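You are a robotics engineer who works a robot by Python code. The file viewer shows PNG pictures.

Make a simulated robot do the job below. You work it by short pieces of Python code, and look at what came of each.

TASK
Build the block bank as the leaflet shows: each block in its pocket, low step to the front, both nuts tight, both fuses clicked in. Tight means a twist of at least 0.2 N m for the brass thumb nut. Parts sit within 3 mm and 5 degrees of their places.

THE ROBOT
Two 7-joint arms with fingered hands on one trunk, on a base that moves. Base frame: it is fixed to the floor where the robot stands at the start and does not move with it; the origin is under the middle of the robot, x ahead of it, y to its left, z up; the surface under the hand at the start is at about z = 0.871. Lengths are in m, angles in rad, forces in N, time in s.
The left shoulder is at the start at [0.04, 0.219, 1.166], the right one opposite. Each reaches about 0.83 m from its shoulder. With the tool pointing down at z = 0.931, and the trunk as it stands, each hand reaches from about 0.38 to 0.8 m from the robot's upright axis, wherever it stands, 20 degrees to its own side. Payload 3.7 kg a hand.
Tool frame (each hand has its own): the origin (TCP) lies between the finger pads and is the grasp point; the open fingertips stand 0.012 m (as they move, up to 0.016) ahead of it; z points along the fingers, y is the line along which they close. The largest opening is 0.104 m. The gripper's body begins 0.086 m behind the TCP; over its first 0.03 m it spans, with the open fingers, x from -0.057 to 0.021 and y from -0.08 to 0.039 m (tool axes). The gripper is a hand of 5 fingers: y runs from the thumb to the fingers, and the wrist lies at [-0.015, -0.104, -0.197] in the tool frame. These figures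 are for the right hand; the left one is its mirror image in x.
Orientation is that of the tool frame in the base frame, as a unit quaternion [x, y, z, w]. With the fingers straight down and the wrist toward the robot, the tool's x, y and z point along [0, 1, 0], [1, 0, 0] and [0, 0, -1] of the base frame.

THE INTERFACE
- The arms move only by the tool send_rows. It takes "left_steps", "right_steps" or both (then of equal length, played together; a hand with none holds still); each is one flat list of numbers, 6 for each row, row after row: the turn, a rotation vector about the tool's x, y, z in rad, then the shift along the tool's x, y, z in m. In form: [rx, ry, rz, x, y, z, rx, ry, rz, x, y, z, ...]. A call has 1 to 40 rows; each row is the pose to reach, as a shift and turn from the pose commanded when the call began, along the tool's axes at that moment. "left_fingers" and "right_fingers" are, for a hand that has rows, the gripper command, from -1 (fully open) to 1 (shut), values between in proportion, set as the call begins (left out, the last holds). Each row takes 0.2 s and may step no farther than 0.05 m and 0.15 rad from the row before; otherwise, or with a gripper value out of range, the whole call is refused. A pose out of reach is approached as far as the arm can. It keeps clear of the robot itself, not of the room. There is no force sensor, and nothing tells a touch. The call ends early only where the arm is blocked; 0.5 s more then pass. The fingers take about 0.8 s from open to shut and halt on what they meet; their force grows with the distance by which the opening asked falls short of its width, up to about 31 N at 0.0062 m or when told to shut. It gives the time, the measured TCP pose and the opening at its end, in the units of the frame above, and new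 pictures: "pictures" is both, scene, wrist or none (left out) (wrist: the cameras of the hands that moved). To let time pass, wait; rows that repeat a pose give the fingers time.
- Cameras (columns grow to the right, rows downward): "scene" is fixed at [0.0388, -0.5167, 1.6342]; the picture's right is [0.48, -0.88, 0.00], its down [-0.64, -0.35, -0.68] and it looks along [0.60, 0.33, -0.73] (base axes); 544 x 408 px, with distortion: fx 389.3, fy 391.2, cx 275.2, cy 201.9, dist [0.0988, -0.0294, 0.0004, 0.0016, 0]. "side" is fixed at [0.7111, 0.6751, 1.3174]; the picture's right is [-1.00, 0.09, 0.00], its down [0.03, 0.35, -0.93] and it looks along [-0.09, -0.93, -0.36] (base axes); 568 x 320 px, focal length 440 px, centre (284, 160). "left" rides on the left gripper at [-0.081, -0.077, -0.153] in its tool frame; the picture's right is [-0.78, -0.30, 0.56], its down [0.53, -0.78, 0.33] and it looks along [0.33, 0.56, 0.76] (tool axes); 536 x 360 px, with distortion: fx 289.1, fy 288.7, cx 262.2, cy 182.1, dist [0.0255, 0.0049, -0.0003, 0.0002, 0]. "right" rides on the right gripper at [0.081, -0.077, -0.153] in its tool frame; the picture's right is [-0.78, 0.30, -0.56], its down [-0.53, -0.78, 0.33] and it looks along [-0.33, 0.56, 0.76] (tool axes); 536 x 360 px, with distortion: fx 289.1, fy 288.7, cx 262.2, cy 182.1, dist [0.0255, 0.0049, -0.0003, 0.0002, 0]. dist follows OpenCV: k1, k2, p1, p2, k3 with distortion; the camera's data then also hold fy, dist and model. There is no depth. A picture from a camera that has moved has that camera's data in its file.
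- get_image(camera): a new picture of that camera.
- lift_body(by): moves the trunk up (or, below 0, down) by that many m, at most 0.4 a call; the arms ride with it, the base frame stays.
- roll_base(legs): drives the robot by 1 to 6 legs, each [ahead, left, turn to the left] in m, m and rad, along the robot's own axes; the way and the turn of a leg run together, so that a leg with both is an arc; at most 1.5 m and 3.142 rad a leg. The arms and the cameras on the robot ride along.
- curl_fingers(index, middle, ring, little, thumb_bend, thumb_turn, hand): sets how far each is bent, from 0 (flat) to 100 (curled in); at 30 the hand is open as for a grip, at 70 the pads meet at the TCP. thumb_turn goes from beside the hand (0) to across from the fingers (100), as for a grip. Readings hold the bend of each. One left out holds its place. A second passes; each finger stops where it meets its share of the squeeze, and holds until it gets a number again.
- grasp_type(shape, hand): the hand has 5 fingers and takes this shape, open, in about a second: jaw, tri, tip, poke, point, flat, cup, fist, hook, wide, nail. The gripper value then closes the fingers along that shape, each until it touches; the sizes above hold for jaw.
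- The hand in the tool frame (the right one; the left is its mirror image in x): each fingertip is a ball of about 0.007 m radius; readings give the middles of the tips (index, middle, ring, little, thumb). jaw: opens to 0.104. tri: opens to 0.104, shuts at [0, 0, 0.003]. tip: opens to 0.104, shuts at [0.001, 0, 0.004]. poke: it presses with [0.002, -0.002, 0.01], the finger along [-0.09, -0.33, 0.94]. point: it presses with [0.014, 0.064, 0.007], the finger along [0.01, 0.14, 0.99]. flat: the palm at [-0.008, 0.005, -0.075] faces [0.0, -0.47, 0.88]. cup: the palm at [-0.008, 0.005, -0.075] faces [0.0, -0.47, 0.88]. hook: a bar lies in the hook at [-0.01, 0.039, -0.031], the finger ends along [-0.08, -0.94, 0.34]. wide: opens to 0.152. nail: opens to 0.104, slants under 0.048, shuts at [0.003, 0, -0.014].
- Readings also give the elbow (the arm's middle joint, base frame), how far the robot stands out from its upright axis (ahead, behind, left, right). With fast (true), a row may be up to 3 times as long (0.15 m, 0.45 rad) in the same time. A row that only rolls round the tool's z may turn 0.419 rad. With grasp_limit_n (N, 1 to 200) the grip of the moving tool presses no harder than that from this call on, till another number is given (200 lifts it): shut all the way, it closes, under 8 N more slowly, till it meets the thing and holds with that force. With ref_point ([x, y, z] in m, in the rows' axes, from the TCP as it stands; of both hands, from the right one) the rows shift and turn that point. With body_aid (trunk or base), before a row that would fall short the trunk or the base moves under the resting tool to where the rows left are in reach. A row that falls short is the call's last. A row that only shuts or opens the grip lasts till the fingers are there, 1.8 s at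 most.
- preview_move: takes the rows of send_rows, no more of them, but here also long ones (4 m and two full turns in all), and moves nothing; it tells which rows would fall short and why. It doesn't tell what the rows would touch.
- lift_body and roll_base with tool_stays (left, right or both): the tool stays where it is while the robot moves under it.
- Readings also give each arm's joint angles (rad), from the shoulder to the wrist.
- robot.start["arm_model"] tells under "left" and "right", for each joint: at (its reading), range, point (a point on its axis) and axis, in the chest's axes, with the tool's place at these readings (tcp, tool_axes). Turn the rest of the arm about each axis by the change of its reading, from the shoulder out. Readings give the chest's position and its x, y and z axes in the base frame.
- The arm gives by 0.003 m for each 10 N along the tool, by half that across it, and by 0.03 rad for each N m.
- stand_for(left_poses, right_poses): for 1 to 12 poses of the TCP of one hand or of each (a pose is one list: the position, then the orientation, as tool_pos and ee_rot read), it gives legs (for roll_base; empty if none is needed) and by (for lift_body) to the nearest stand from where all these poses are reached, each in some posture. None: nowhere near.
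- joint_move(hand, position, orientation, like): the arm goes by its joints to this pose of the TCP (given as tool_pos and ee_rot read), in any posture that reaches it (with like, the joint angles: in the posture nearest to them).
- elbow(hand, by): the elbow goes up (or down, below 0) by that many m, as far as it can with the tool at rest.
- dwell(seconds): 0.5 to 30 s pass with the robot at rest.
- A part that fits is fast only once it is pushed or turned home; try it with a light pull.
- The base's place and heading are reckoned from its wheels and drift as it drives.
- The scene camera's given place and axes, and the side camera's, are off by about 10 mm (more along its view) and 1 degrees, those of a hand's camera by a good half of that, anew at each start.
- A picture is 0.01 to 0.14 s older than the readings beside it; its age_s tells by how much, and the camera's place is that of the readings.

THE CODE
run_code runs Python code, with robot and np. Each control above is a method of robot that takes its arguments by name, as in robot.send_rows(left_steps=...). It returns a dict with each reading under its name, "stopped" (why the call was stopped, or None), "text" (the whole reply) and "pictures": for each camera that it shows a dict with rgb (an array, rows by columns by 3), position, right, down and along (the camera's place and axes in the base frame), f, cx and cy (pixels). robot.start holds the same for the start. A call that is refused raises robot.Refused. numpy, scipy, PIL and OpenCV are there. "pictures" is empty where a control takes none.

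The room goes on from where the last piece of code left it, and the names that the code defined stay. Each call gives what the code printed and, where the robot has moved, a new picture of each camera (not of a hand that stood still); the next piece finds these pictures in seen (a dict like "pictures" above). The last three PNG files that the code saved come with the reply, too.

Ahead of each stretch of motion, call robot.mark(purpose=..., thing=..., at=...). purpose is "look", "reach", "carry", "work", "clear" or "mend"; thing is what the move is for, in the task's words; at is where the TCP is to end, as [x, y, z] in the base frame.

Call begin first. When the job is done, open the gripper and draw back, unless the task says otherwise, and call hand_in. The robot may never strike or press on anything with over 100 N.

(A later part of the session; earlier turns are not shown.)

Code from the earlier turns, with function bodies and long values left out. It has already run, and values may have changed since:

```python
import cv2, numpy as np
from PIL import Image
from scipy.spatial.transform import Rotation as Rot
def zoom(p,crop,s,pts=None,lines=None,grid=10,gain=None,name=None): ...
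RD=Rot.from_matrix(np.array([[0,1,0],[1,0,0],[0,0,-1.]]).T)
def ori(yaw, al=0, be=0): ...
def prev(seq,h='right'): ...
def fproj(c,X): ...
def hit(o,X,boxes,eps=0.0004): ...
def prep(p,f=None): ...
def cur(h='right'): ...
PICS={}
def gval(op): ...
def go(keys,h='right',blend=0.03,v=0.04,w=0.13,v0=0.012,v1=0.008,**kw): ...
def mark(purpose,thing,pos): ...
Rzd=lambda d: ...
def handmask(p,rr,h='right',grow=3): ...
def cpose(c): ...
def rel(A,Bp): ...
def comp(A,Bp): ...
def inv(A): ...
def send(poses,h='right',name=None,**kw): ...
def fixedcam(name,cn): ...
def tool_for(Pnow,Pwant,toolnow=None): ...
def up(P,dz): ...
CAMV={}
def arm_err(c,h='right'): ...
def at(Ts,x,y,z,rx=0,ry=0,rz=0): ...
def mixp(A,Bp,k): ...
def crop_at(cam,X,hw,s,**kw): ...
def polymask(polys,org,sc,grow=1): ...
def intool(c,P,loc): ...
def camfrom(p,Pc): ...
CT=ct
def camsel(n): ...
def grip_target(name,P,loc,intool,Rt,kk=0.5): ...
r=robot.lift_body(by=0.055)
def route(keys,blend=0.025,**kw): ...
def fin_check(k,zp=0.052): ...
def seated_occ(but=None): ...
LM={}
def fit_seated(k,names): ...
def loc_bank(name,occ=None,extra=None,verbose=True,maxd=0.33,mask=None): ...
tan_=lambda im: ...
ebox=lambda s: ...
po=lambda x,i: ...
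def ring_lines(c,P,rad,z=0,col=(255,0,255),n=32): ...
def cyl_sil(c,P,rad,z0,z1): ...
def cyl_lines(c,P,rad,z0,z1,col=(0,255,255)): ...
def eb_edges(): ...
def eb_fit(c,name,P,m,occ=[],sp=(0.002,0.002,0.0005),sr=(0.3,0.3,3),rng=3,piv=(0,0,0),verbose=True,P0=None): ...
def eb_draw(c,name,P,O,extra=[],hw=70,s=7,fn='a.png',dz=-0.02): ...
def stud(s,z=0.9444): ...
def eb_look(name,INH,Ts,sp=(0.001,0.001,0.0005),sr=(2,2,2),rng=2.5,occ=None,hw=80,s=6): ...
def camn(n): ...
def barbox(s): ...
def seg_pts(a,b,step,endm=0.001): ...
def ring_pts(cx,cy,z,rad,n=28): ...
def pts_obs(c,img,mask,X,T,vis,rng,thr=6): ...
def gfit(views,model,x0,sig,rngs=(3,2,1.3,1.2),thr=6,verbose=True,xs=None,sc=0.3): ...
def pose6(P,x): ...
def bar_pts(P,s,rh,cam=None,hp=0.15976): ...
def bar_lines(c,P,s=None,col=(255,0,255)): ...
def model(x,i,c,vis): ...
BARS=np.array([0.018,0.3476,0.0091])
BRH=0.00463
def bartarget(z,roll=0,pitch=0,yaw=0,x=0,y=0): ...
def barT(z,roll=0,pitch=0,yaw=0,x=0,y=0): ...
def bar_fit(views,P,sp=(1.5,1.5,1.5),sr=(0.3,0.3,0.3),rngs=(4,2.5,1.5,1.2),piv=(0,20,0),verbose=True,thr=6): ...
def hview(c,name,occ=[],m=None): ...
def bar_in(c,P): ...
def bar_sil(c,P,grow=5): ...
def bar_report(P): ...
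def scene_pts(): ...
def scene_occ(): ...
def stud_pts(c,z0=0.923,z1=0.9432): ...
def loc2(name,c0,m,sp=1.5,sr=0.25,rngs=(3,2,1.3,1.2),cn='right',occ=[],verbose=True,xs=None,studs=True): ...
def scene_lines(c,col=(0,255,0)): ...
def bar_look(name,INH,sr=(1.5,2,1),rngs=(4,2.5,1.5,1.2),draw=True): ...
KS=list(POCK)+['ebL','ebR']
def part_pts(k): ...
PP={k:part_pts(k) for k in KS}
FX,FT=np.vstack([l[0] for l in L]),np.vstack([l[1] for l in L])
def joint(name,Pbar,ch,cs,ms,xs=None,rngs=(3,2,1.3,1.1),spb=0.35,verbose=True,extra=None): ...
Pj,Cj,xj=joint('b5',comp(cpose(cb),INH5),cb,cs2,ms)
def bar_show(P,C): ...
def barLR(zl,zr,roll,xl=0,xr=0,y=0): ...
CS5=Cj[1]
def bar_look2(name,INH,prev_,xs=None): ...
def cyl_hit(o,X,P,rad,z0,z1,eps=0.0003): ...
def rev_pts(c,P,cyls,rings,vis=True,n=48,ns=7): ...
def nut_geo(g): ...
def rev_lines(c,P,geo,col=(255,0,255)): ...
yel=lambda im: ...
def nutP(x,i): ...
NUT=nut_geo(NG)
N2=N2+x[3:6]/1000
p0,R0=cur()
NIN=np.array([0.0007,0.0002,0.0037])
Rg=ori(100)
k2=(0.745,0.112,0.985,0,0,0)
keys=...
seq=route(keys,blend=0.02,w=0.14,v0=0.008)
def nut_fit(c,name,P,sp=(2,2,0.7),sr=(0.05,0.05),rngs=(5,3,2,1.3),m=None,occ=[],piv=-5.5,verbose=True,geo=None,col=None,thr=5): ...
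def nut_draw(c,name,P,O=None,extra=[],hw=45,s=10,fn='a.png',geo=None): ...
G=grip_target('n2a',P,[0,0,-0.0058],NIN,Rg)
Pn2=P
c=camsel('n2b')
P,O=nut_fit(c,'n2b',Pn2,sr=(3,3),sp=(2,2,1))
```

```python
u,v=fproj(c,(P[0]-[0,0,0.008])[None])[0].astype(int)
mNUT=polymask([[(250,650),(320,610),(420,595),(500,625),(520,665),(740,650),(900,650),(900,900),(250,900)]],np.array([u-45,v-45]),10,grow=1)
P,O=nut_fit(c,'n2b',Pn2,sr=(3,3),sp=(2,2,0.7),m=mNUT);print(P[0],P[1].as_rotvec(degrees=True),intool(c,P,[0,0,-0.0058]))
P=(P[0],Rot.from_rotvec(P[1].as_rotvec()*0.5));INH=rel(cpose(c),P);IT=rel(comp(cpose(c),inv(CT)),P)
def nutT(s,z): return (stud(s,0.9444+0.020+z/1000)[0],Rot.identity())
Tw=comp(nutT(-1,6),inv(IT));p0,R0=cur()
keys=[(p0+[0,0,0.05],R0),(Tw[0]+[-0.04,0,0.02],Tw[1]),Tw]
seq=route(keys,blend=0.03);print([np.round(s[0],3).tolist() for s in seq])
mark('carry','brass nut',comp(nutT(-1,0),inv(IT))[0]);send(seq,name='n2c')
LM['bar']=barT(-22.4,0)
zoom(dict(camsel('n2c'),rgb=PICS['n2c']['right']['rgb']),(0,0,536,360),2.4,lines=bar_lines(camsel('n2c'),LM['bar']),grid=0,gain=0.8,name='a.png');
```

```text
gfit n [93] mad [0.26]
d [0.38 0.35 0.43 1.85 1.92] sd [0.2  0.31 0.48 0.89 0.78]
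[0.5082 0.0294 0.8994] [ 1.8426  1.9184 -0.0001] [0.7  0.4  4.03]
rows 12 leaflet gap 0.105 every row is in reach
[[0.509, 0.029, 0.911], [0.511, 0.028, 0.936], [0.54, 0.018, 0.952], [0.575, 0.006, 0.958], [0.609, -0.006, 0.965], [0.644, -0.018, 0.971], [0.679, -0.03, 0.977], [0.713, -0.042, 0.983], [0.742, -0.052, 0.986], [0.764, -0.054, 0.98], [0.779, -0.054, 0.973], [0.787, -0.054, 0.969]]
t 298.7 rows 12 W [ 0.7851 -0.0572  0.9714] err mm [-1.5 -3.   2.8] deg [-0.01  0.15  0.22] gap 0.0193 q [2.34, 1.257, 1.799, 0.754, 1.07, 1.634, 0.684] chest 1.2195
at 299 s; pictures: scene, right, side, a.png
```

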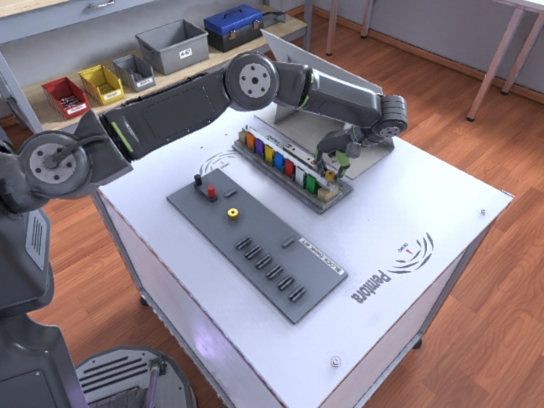

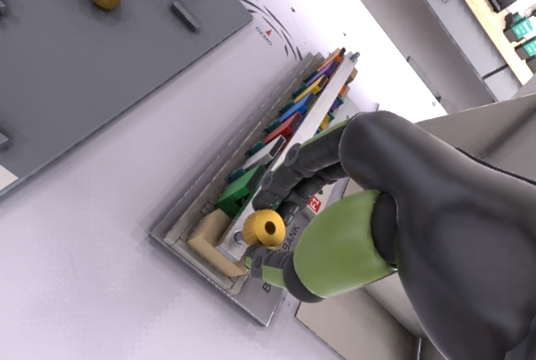

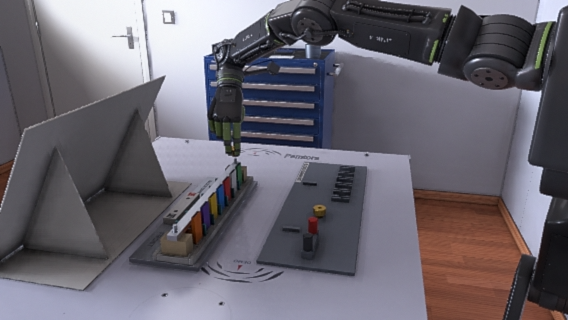

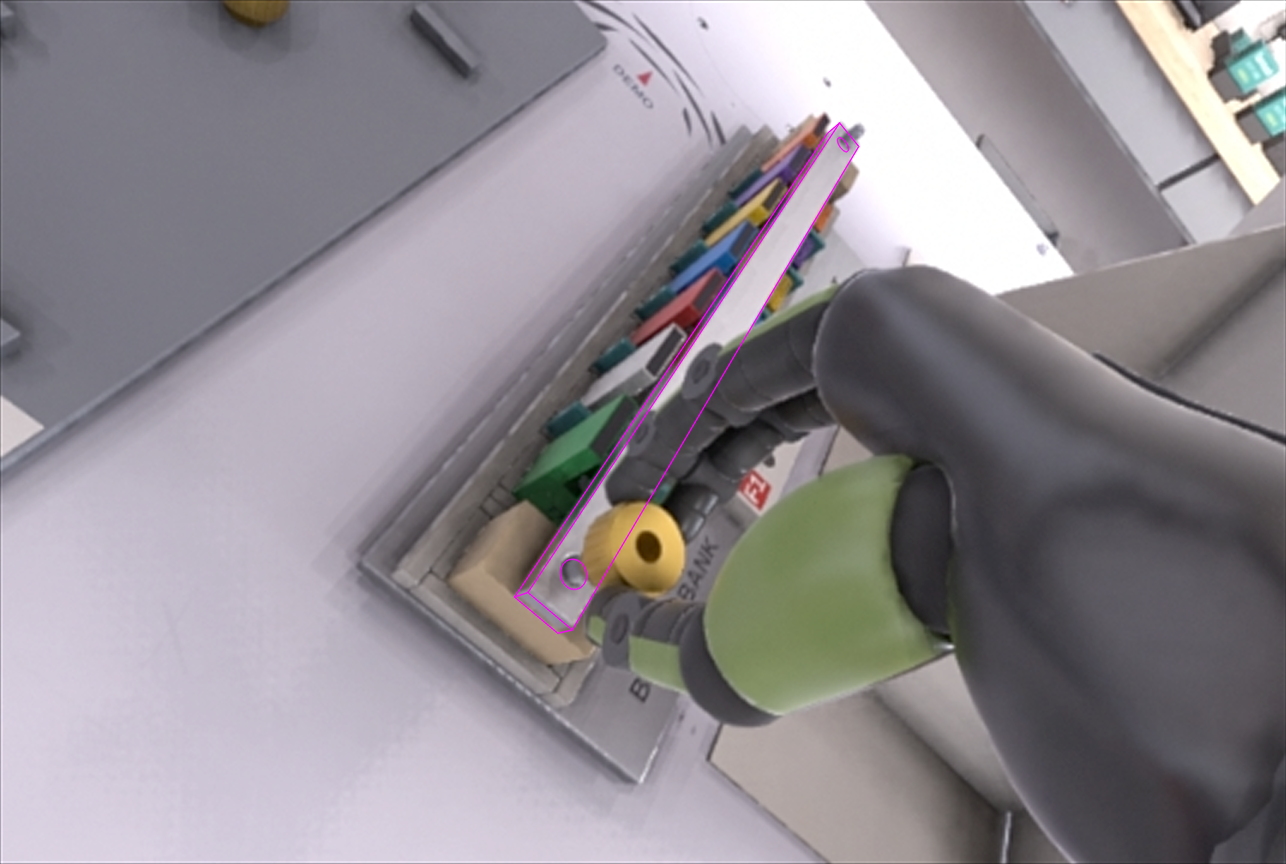

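```python
LMB=LM.pop('bar')
for j,k in enumerate(KS):
    if k.startswith('eb'):LM[k]=at(LM[k],*xj[18+4*j:21+4*j]*0.7)
def full_occ(): return scene_occ()+[(*LMB,*barbox(BARS)[0])]+XO
XO=[]
def loc3(name,c0,m,rngs=(4,2.5,1.5,1.1),sp=2,sr=0.3,verbose=True,xs=None):
    piv=(comp(cpose(c0),inv(CT))[0],Rot.identity());oc=full_occ();Xs_,Ts_,ids=[FX],[FT],[np.full(len(FX),-1)]
    X,T=stud_pts(c0,0.9325,0.9432);Xs_.append(X);Ts_.append(T);ids.append(np.full(len(X),-1))
    for j,k in enumerate(KS):Xs_.append(LM[k][0]+LM[k][1].apply(PP[k][0]));Ts_.append(LM[k][1].apply(PP[k][1]));ids.append(np.full(len(PP[k][0]),j))
    X,T,_=bar_pts(LMB,BARS,BRH);Xs_.append(X[:-56]);Ts_.append(T[:-56]);ids.append(np.full(len(X)-56,9))
    X,T,ids=np.vstack(Xs_),np.vstack(Ts_),np.concatenate(ids);v=~hit(c0['position'],X,oc);X,T,ids=X[v],T[v],ids[v];cen=np.array([LM[k][0] for k in KS]+[LMB[0]]+[np.zeros(3)])[ids]
    def mod(x,i,c,vv):
        d=np.vstack([x[6:].reshape(-1,4),np.zeros(4)])[ids];L=X-cen;Y=X+d[:,:3]/1000+np.radians(d[:,3:])*np.c_[-L[:,1],L[:,0],0*L[:,0]]
        Q=pose6(piv,x);return Q[0]+Q[1].apply(Y-piv[0]),T,np.ones(len(X),bool)
    sig=np.r_[[sp]*3,[sr]*3,np.tile([0.35,0.35,0.35,0.6],7),np.tile([0.4,0.4,0.35,0.8],2),0.4,0.4,0.4,0.15]
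    x,sd,O=gfit([(c0,prep(PICS[name]['right']),m,[])],mod,np.zeros(len(sig)),sig,rngs=rngs,thr=7,verbose=verbose,xs=xs)
    c=camfrom(dict(c0,rgb=PICS[name]['right']['rgb']),comp(inv(comp(pose6(piv,x),inv(piv))),cpose(c0)))
    if verbose:print('loc3 corr',np.round(-x[:6],2),'sd',np.round(sd[:3],2),'bar',np.round(x[-4:],2))
    return c,x
def nutmask(c,P,grow=3):
    q=fproj(c,P[0]+P[1].apply(np.vstack([ring_pts(0,0,z,rd)[0] for z,rd in[(0,0.013),(-0.012,0.013),(-0.02,0.008)]])));m=np.zeros((360,536),np.uint8);cv2.fillConvexPoly(m,cv2.convexHull(q.astype(np.int32)),1);return cv2.dilate(m,np.ones((2*grow+1,)*2,np.uint8))
def nut_look(name,INH,s,sp=(0.7,0.7,0.4),sr=(2,2),m=None,rngs=(3,2,1.3)):
    c0=camsel(name);P,O=nut_fit(c0,name,comp(cpose(c0),INH),sp=sp,sr=sr,rngs=rngs,m=mNUT if m is None else m);I_=rel(cpose(c0),P)
    c,x=loc3(name,c0,handmask(PICS[name]['right'],PICS[name]['r'],grow=2)|nutmask(c0,P));CAMV[name]=c;P=comp(cpose(c),I_);ax=P[1].apply([0,0,1])
    print('nut bottom vs stud top',np.round((at(P,0,0,-20)[0]-stud(s)[0])*1000,2),'top',np.round((P[0]-stud(s)[0])*1000,2),'lean deg',np.round(np.degrees(ax[:2]),1),'in tool',intool(c,P,[0,0,-0.0058]),'arm err',np.round(arm_err(c)*1000,2))
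    nut_draw(c,name,P,O,extra=scene_lines(c)+bar_lines(c,LMB,col=(255,255,0)),hw=60,s=8);return P,I_
Ph,INH=nut_look('n2c',INH,-1)
cs_=dict(CS5,rgb=PICS['n2c']['side']['rgb']);sc_=fixedcam('n2c','scene')
Image.fromarray(np.hstack([crop_at(cc,Ph[0]-[0,0,0.015],18,18,grid=0,gain=0.7,lines=rev_lines(cc,Ph,NUT)+cyl_lines(cc,stud(-1),0.004,-0.013,0)) for cc in(cs_,sc_)])).save('b.png')
```

```text
gfit n [109] mad [0.34]
d [-0.02  0.93  0.34 -3.02  3.29] sd [0.15 0.21 0.33 0.67 0.62]
gfit n [1086] mad [0.16]
loc3 corr [ 0.23 -0.76  0.87 -0.1   0.11 -0.06] sd [0.17 0.22 0.48] bar [ 0.11  0.29  0.74 -0.13]
nut bottom vs stud top [-1.41 -2.11  8.64] top [-0.2  -1.02 28.57] lean deg [3.5 3.1] in tool [0.5  1.19 3.67] arm err [-0.5  -2.24  2.25]
at 299 s; pictures: a.png, b.png
```

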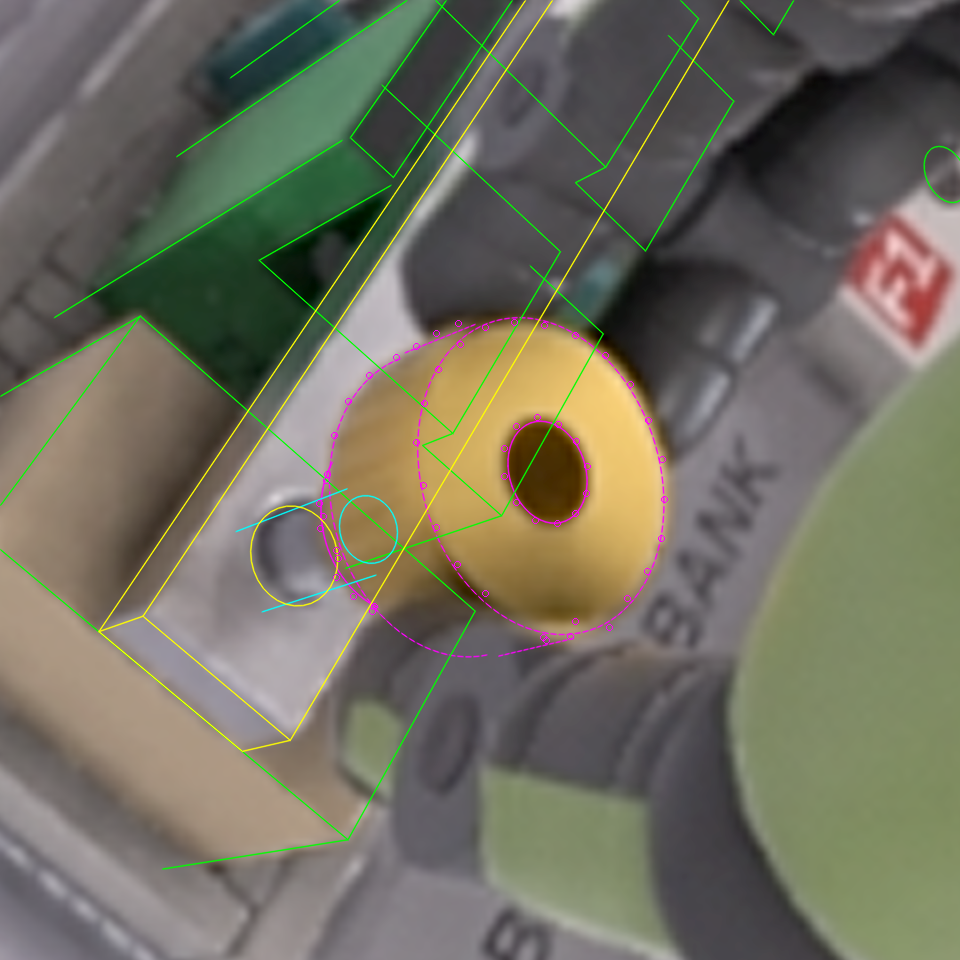

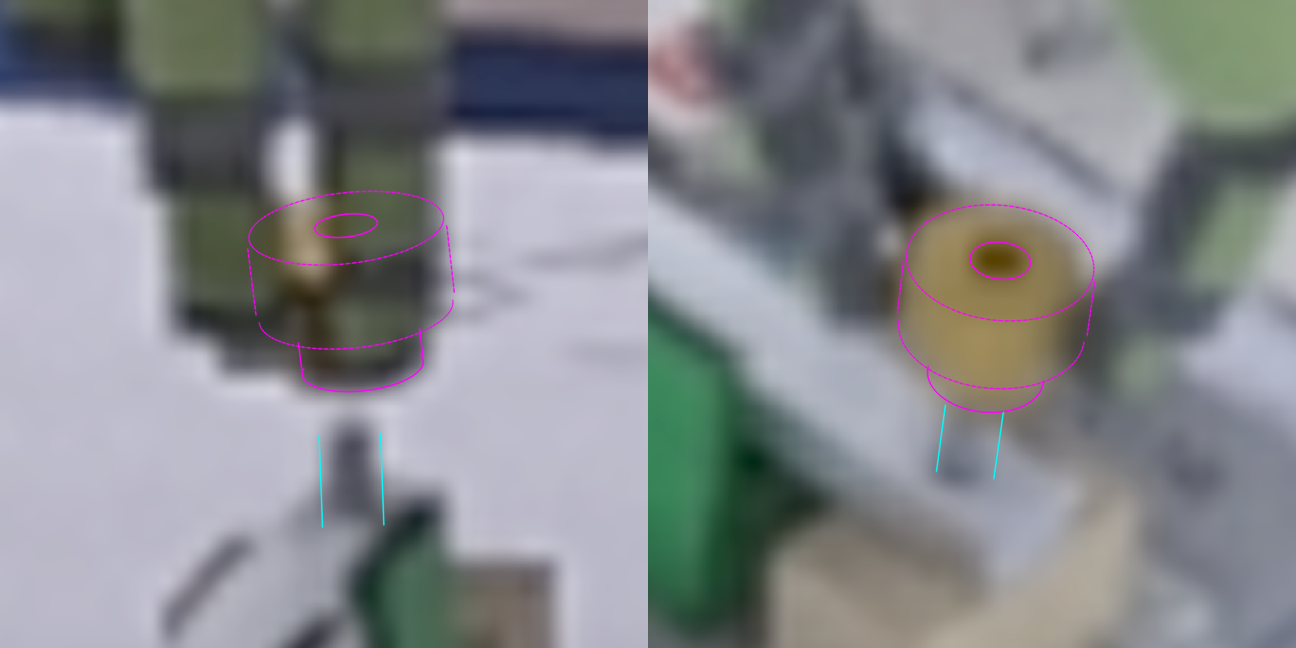

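```python
def upright(P,k=1.0):
    ax=P[1].apply([0,0,1]);rv=np.cross(ax,[0,0,1]);return Rot.from_rotvec(rv*k)*P[1]
def nut_to(P,s,z,dx=0,dy=0,k=1.0,Rr=None):
    Rr=upright(P,k) if Rr is None else Rr;return (stud(s)[0]+np.array([dx,dy,z])/1000+Rr.apply([0,0,0.02]),Rr)
e=arm_err(CAMV['n2c']);Pn=(Ph[0]-0.35*e,Ph[1])
send([tool_for(Pn,nut_to(Ph,-1,z,dx,dy,k)) for z,dx,dy,k in[(5,-0.3,-0.4,0.4),(2.2,0,0,0.7)]],name='n2d')
Ph,INH=nut_look('n2d',INH,-1)
cs_=dict(CS5,rgb=PICS['n2d']['side']['rgb']);sc_=fixedcam('n2d','scene')
Image.fromarray(np.hstack([crop_at(cc,Ph[0]-[0,0,0.015],18,18,grid=0,gain=0.7,lines=rev_lines(cc,Ph,NUT)+cyl_lines(cc,stud(-1),0.004,-0.013,0)) for cc in(cs_,sc_)])).save('b.png')
```

```text
t 299.6 rows 2 W [ 0.7877 -0.0543  0.9639] err mm [ 0.7 -0.7  0.8] deg [-0.15 -0.12  0.14] gap 0.0193 q [2.367, 1.258, 1.784, 0.798, 1.105, 1.609, 0.618] chest 1.2195
gfit n [101] mad [0.3]
d [0.01 0.02 0.03 0.4  0.31] sd [0.17 0.24 0.32 0.68 0.68]
gfit n [1099] mad [0.17]
loc3 corr [-0.2  -1.2   2.44 -0.17  0.23 -0.  ] sd [0.16 0.23 0.42] bar [ 0.27  0.26  0.92 -0.13]
nut bottom vs stud top [0.45 0.06 3.68] top [ 0.92  0.3  23.68] lean deg [1.3 0.7] in tool [0.48 1.22 3.65] arm err [ 0.14 -1.53  2.85]
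at 300 s; pictures: scene, right, side, a.png, b.png
```

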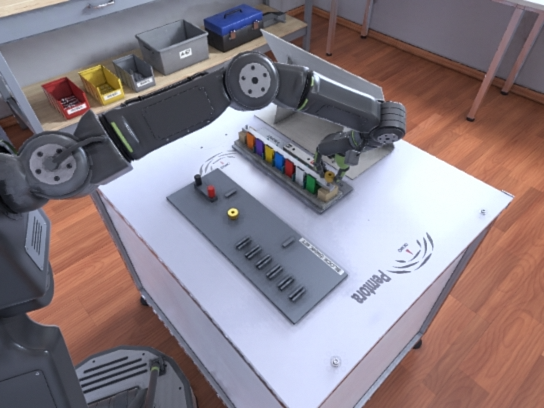

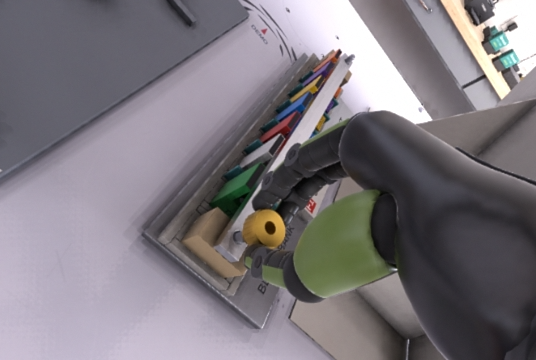

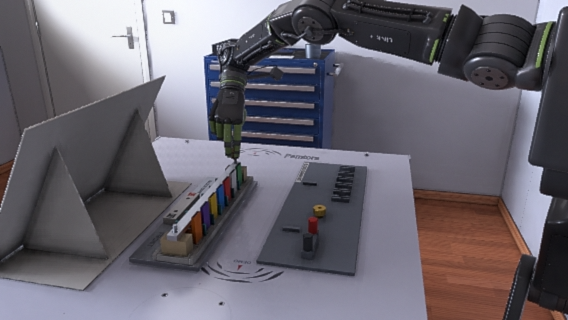

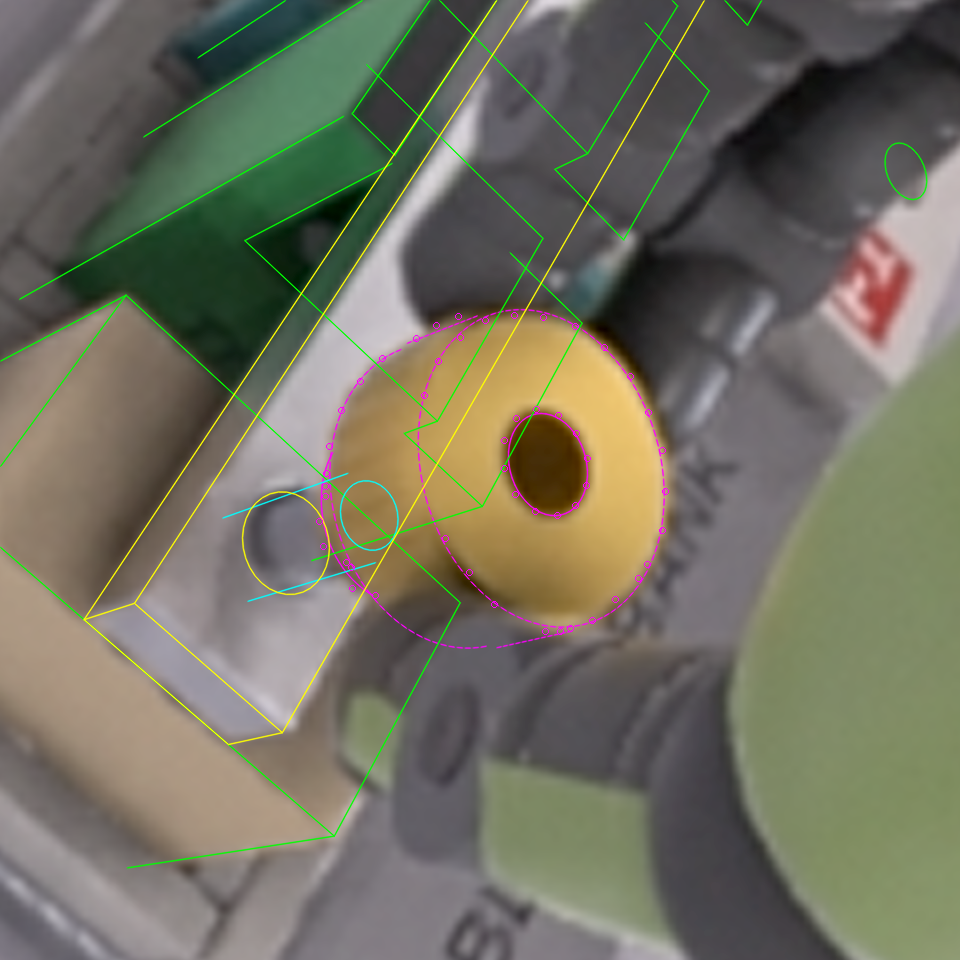

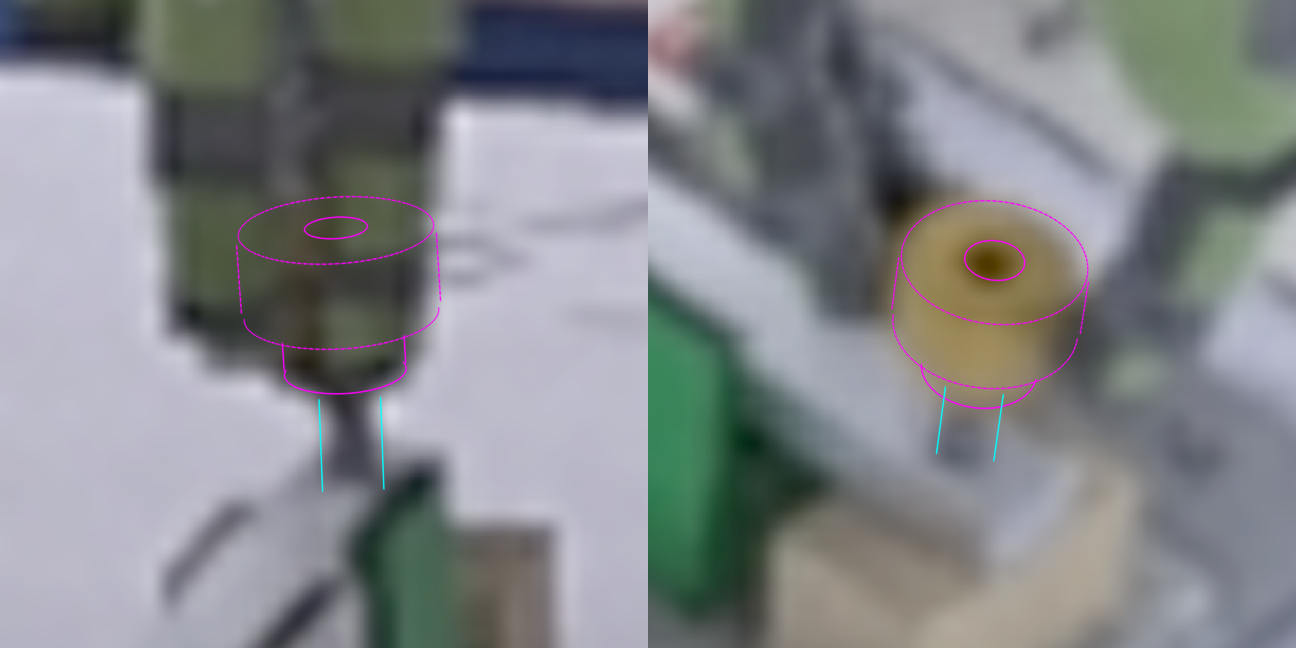

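```python
send([tool_for(Ph,nut_to(Ph,-1,z,-0.1,-0.3,0)) for z in(1.8,0.2,-1.2,-2.4)],name='n2e')
Ph,INH=nut_look('n2e',INH,-1,sp=(0.7,0.7,0.8))
def fixed_show(name,P,s,geo=None):
    cs_=dict(CS5,rgb=PICS[name]['side']['rgb']);sc_=fixedcam(name,'scene')
    Image.fromarray(np.hstack([crop_at(cc,P[0]-[0,0,0.015],18,18,grid=0,gain=0.7,lines=rev_lines(cc,P,NUT if geo is None else geo)+cyl_lines(cc,stud(s),0.004,-0.013,0)) for cc in(cs_,sc_)])).save('b.png')
fixed_show('n2e',Ph,-1)
```

```text
t 300.8 rows 4 W [ 0.7858 -0.0548  0.9572] err mm [-0.7 -0.9  0.2] deg [-0.17 -0.01  0.14] gap 0.0192 q [2.36, 1.271, 1.801, 0.794, 1.098, 1.599, 0.614] chest 1.2195
gfit n [109] mad [0.31]
d [-0.05  0.02  0.07 -0.03  1.57] sd [0.22 0.3  0.43 0.65 0.58]
gfit n [1036] mad [0.16]
loc3 corr [ 0.12 -2.11  1.78  0.04  0.09 -0.  ] sd [0.16 0.25 0.41] bar [ 0.42  0.46  0.93 -0.16]
nut bottom vs stud top [-0.88 -1.25 -3.29] top [ 0.11 -1.07 16.69] lean deg [2.8 0.5] in tool [0.53 1.24 3.58] arm err [-0.22 -2.55  1.88]
at 301 s; pictures: scene, right, side, a.png, b.png
```

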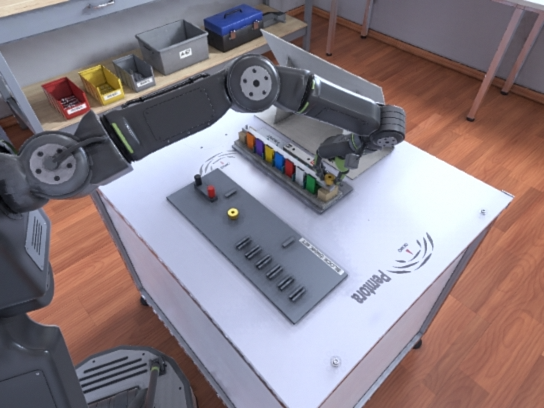

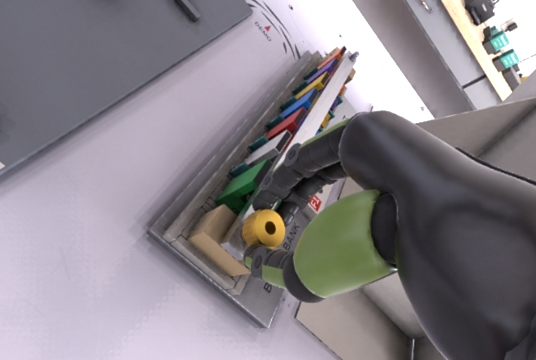

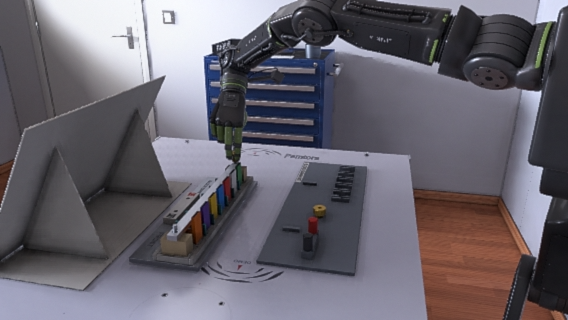

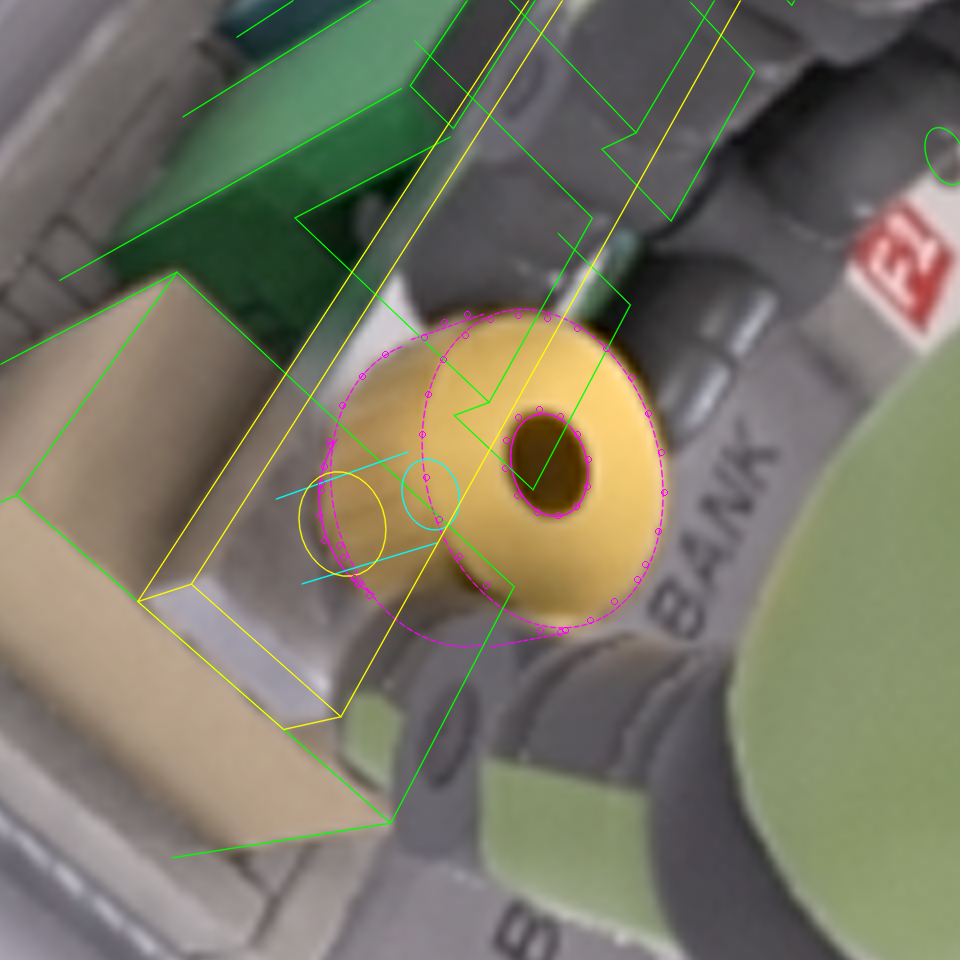

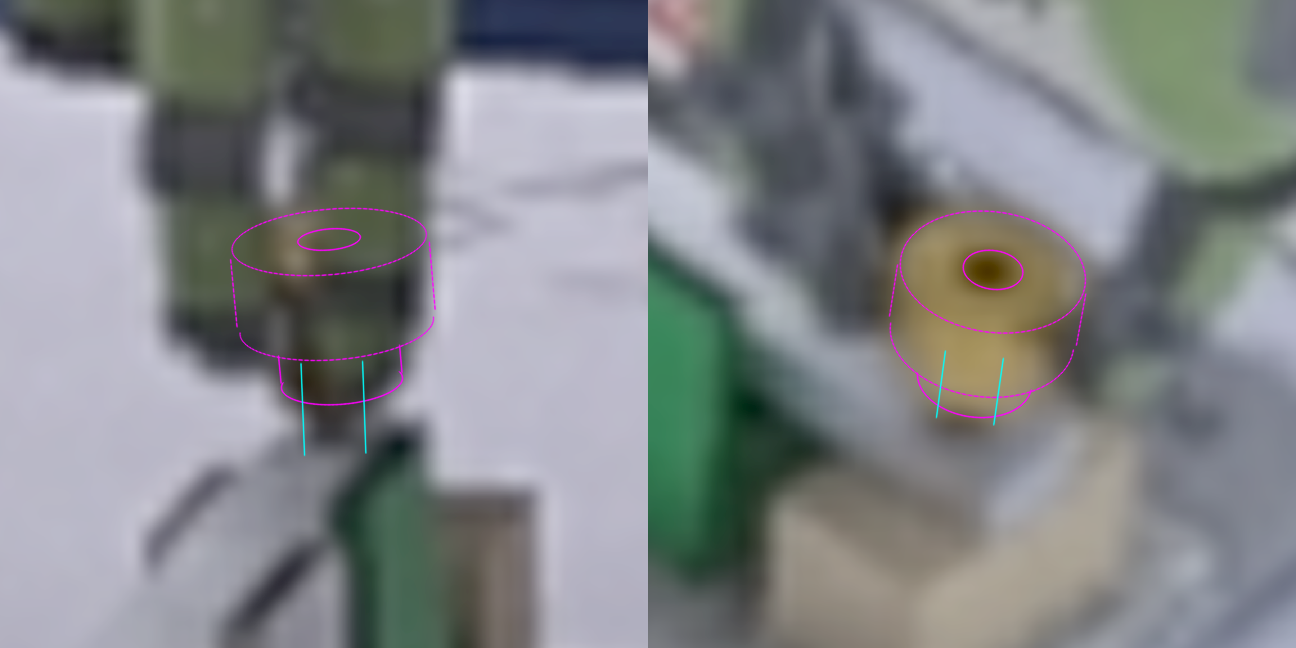

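```python
p0,R0=cur();R1=ori(100)
print(np.degrees((R0*R1.inv()).as_rotvec()))
Rm=mixp((p0,R0),(p0,R1),0.5)[1];d=np.array([0.0001,0.0005,0])
piv=np.array([0.0005,0.001,0.0037]);X0=p0+R0.apply(piv)
send([(X0+d*0.5+[0,0,-0.0013]-Rm.apply(piv),Rm),(X0+d+[0,0,-0.0027]-R1.apply(piv),R1)],name='n2f')
Ph,INH=nut_look('n2f',INH,-1,sp=(0.7,0.7,0.8),sr=(3,3));fixed_show('n2f',Ph,-1)
print(r["right joints allow a turn about the tool's z of"])
```

```text
[ 1.3237 -3.3741 -0.0451]
t 301.7 rows 2 W [ 0.7872 -0.0535  0.9569] err mm [ 0.4 -0.1  2.6] deg [-0.08  0.33 -0.02] gap 0.0182 q [2.311, 1.316, 1.888, 0.679, 1.025, 1.634, 0.726] chest 1.2205
gfit n [100] mad [0.33]
d [-0.14 -0.36 -0.03  1.93 -5.04] sd [0.24 0.31 0.43 0.78 0.85]
gfit n [1057] mad [0.16]
loc3 corr [-0.52 -1.51  1.45  0.04 -0.07  0.  ] sd [0.15 0.21 0.42] bar [ 0.1   0.03  0.71 -0.14]
nut bottom vs stud top [-0.6   0.04 -5.13] top [-0.19 -0.   14.86] lean deg [ 1.2 -0.1] in tool [0.71 0.92 3.59] arm err [-0.35 -1.58  2.75]
[4.189, -0.175]
at 302 s; pictures: scene, right, side, a.png, b.png
```

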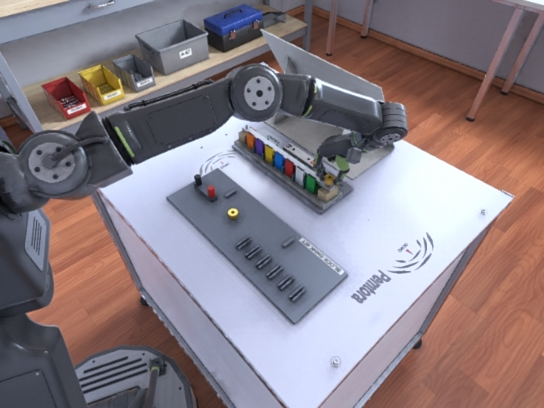

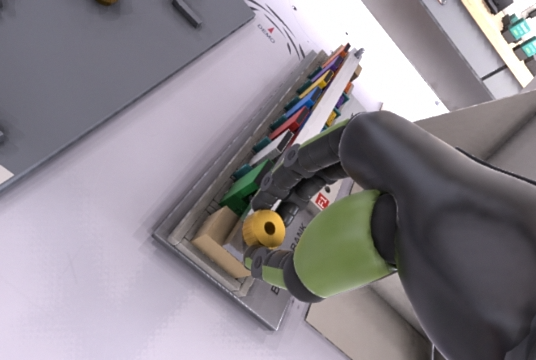

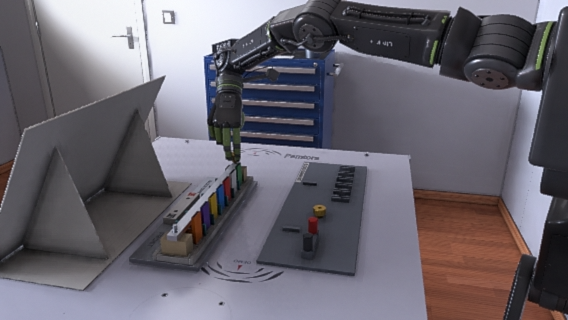

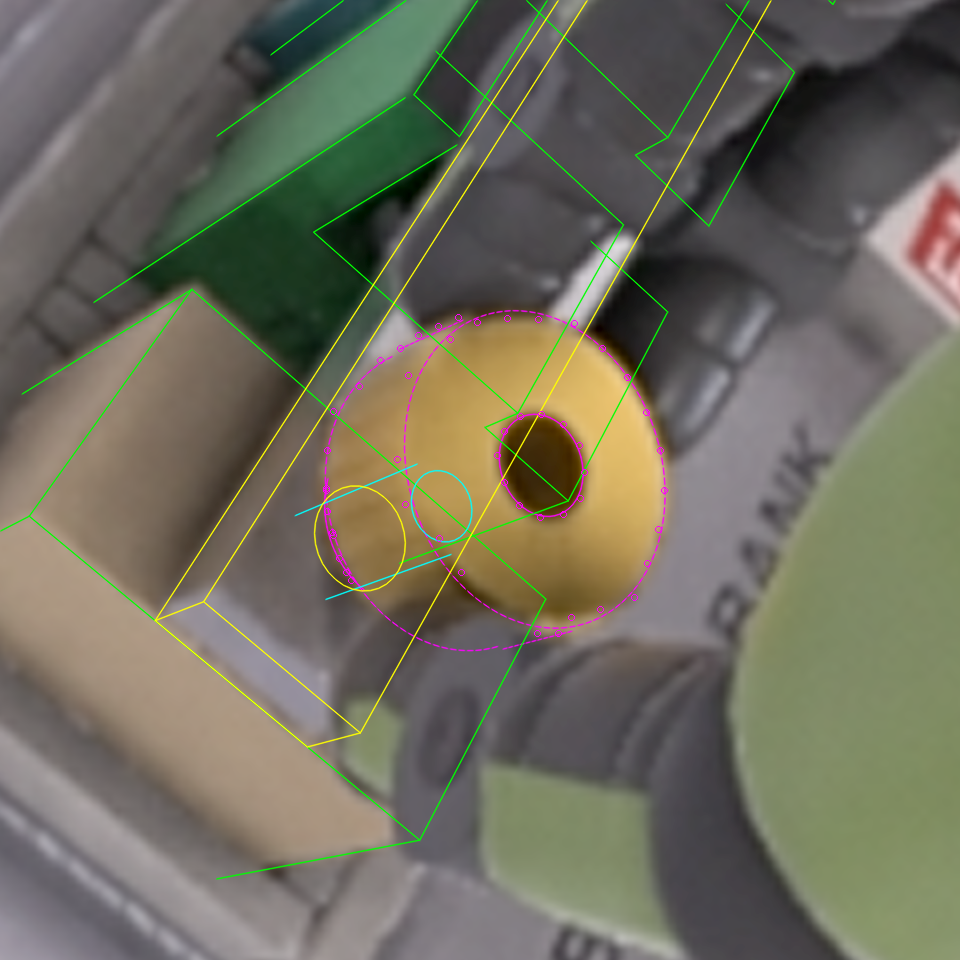

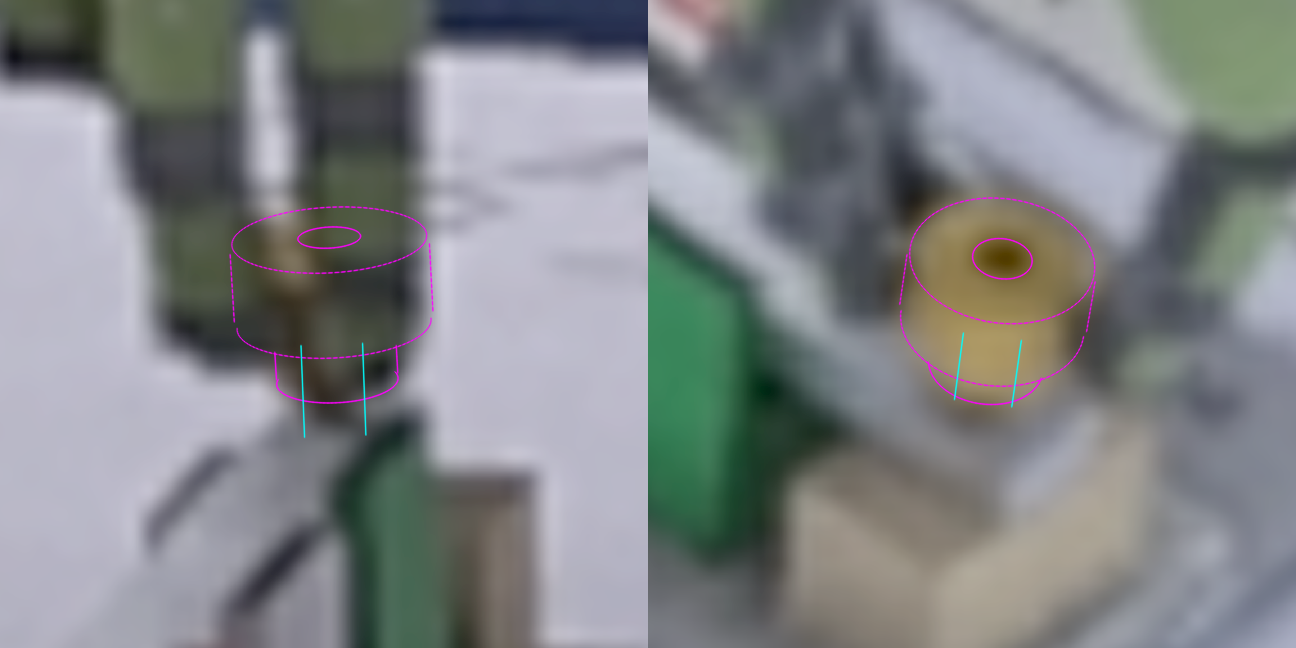

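```python
C100=cur()[0].copy()
def turn_rows(y0,y1,posf,wmax=0.3,w0=0.14):
    tot=np.radians(abs(y1-y0));st_=[]
    n=int(np.ceil((tot+2*(wmax-w0))/wmax));w=np.full(n,wmax);w[0]=w[-1]=w0
    if n>4:w[1]=w[-2]=min(wmax,w0*2)
    while w.sum()<tot-1e-9:w=np.insert(w,len(w)//2,wmax)
    w*=tot/w.sum();ys=y0+np.sign(y1-y0)*np.degrees(np.cumsum(w));return [(posf(y),ori(y)) for y in ys]
posf=lambda y:C100+np.array([-0.0018,-0.0028,0])*(100-y)/100
rows=turn_rows(100,0,posf,0.28);print(len(rows),prev(rows)[:80])
mark('work','brass nut',posf(0))
try: send(rows,name='n2g');print('accepted')
except robot.Refused as e: print('refused',e)
```

```text
8 every row is in reach
right fingertips at the last pose, as now bent (base frame
t 303.7 rows 8 W [ 0.784  -0.0554  0.9552] err mm [-1.   0.8  0.9] deg [ 0.28 -0.21  0.21] gap 0.0182 q [2.429, 0.838, 1.791, 1.716, 1.977, 0.637, 1.25] chest 1.2193
accepted
at 304 s; pictures: scene, right, side
```

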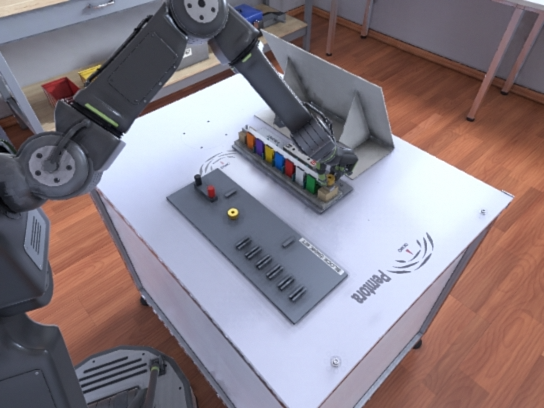

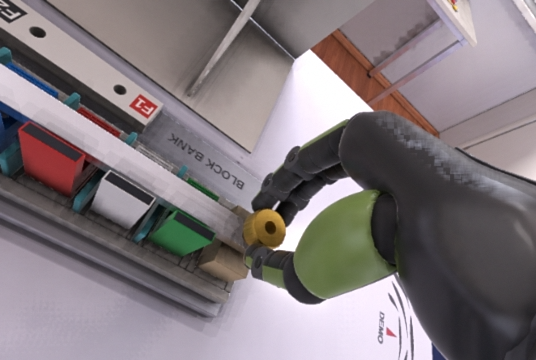

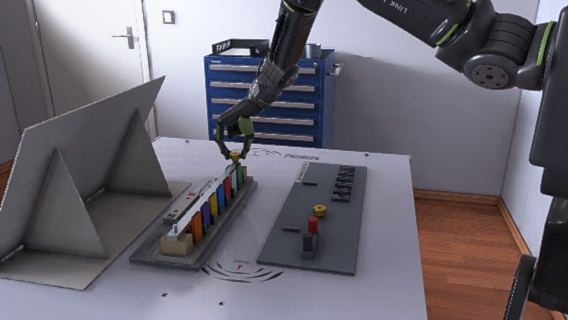

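```python
Ph,INH=nut_look('n2g',INH,-1,sp=(0.7,0.7,0.8),sr=(3,3));fixed_show('n2g',Ph,-1)
print([r['right_fingertips'][i] for i in(0,1,4)],r["right joints allow a turn about the tool's z of"])
# has the bank moved? compare fixed-camera pictures with earlier ones
def shift(n0,n1,cn,box):
    a,b=[cv2.cvtColor(PICS[n][cn]['rgb'],cv2.COLOR_RGB2GRAY).astype(np.float32)[box[1]:box[3],box[0]:box[2]] for n in(n0,n1)]
    W_=np.eye(2,3,dtype=np.float32);cc,W_=cv2.findTransformECC(a,b,W_,cv2.MOTION_TRANSLATION,(3,100,1e-6),None,1);return np.round(W_[:,2],2),round(cc,3)
for n0 in('d1h','now0','n2a'):print(n0,shift(n0,'n2g','side',(126,250,200,274)),shift(n0,'n2g','side',(240,174,262,200)),shift(n0,'n2g','scene',(305,204,345,218)))
```

```text
gfit n [103] mad [0.32]
d [ 0.19  0.33  0.44 -0.95  2.41] sd [0.2  0.29 0.45 0.77 0.73]
gfit n [625] mad [0.18]
loc3 corr [ 0.14  1.05  1.19 -0.3  -0.2   0.51] sd [0.14 0.11 0.27] bar [ 0.72  0.    0.42 -0.18]
nut bottom vs stud top [-0.06  0.77 -5.79] top [-0.09 -0.42 14.18] lean deg [-0.1 -3.4] in tool [0.46 1.2  3.15] arm err [-0.39  1.45  1.64]
[[0.0079, 0.016, 0.0044], [-0.0096, 0.0152, 0.0042], [-0.0003, -0.0176, 0.0029]] [2.443, -1.92]
Traceback (most recent call last):
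  File "code226", line 7, in <module>
    for n0 in('d1h','now0','n2a'):print(n0,shift(n0,'n2g','side',(126,250,200,274)),shift(n0,'n2g','side',(240,174,262,200)),shift(n0,'n2g','scene',(305,204,345,218)))
                                           ~~~~~^^^^^^^^^^^^^^^^^^^^^^^^^^^^^^^^^^^
  File "code226", line 5, in shift
    a,b=[cv2.cvtColor(PICS[n][cn]['rgb'],cv2.COLOR_RGB2GRAY).astype(np.float32)[box[1]:box[3],box[0]:box[2]] for n in(n0,n1)]
                      ~~~~~~~^^^^
KeyError: 'side'
at 304 s; pictures: a.png, b.png
```

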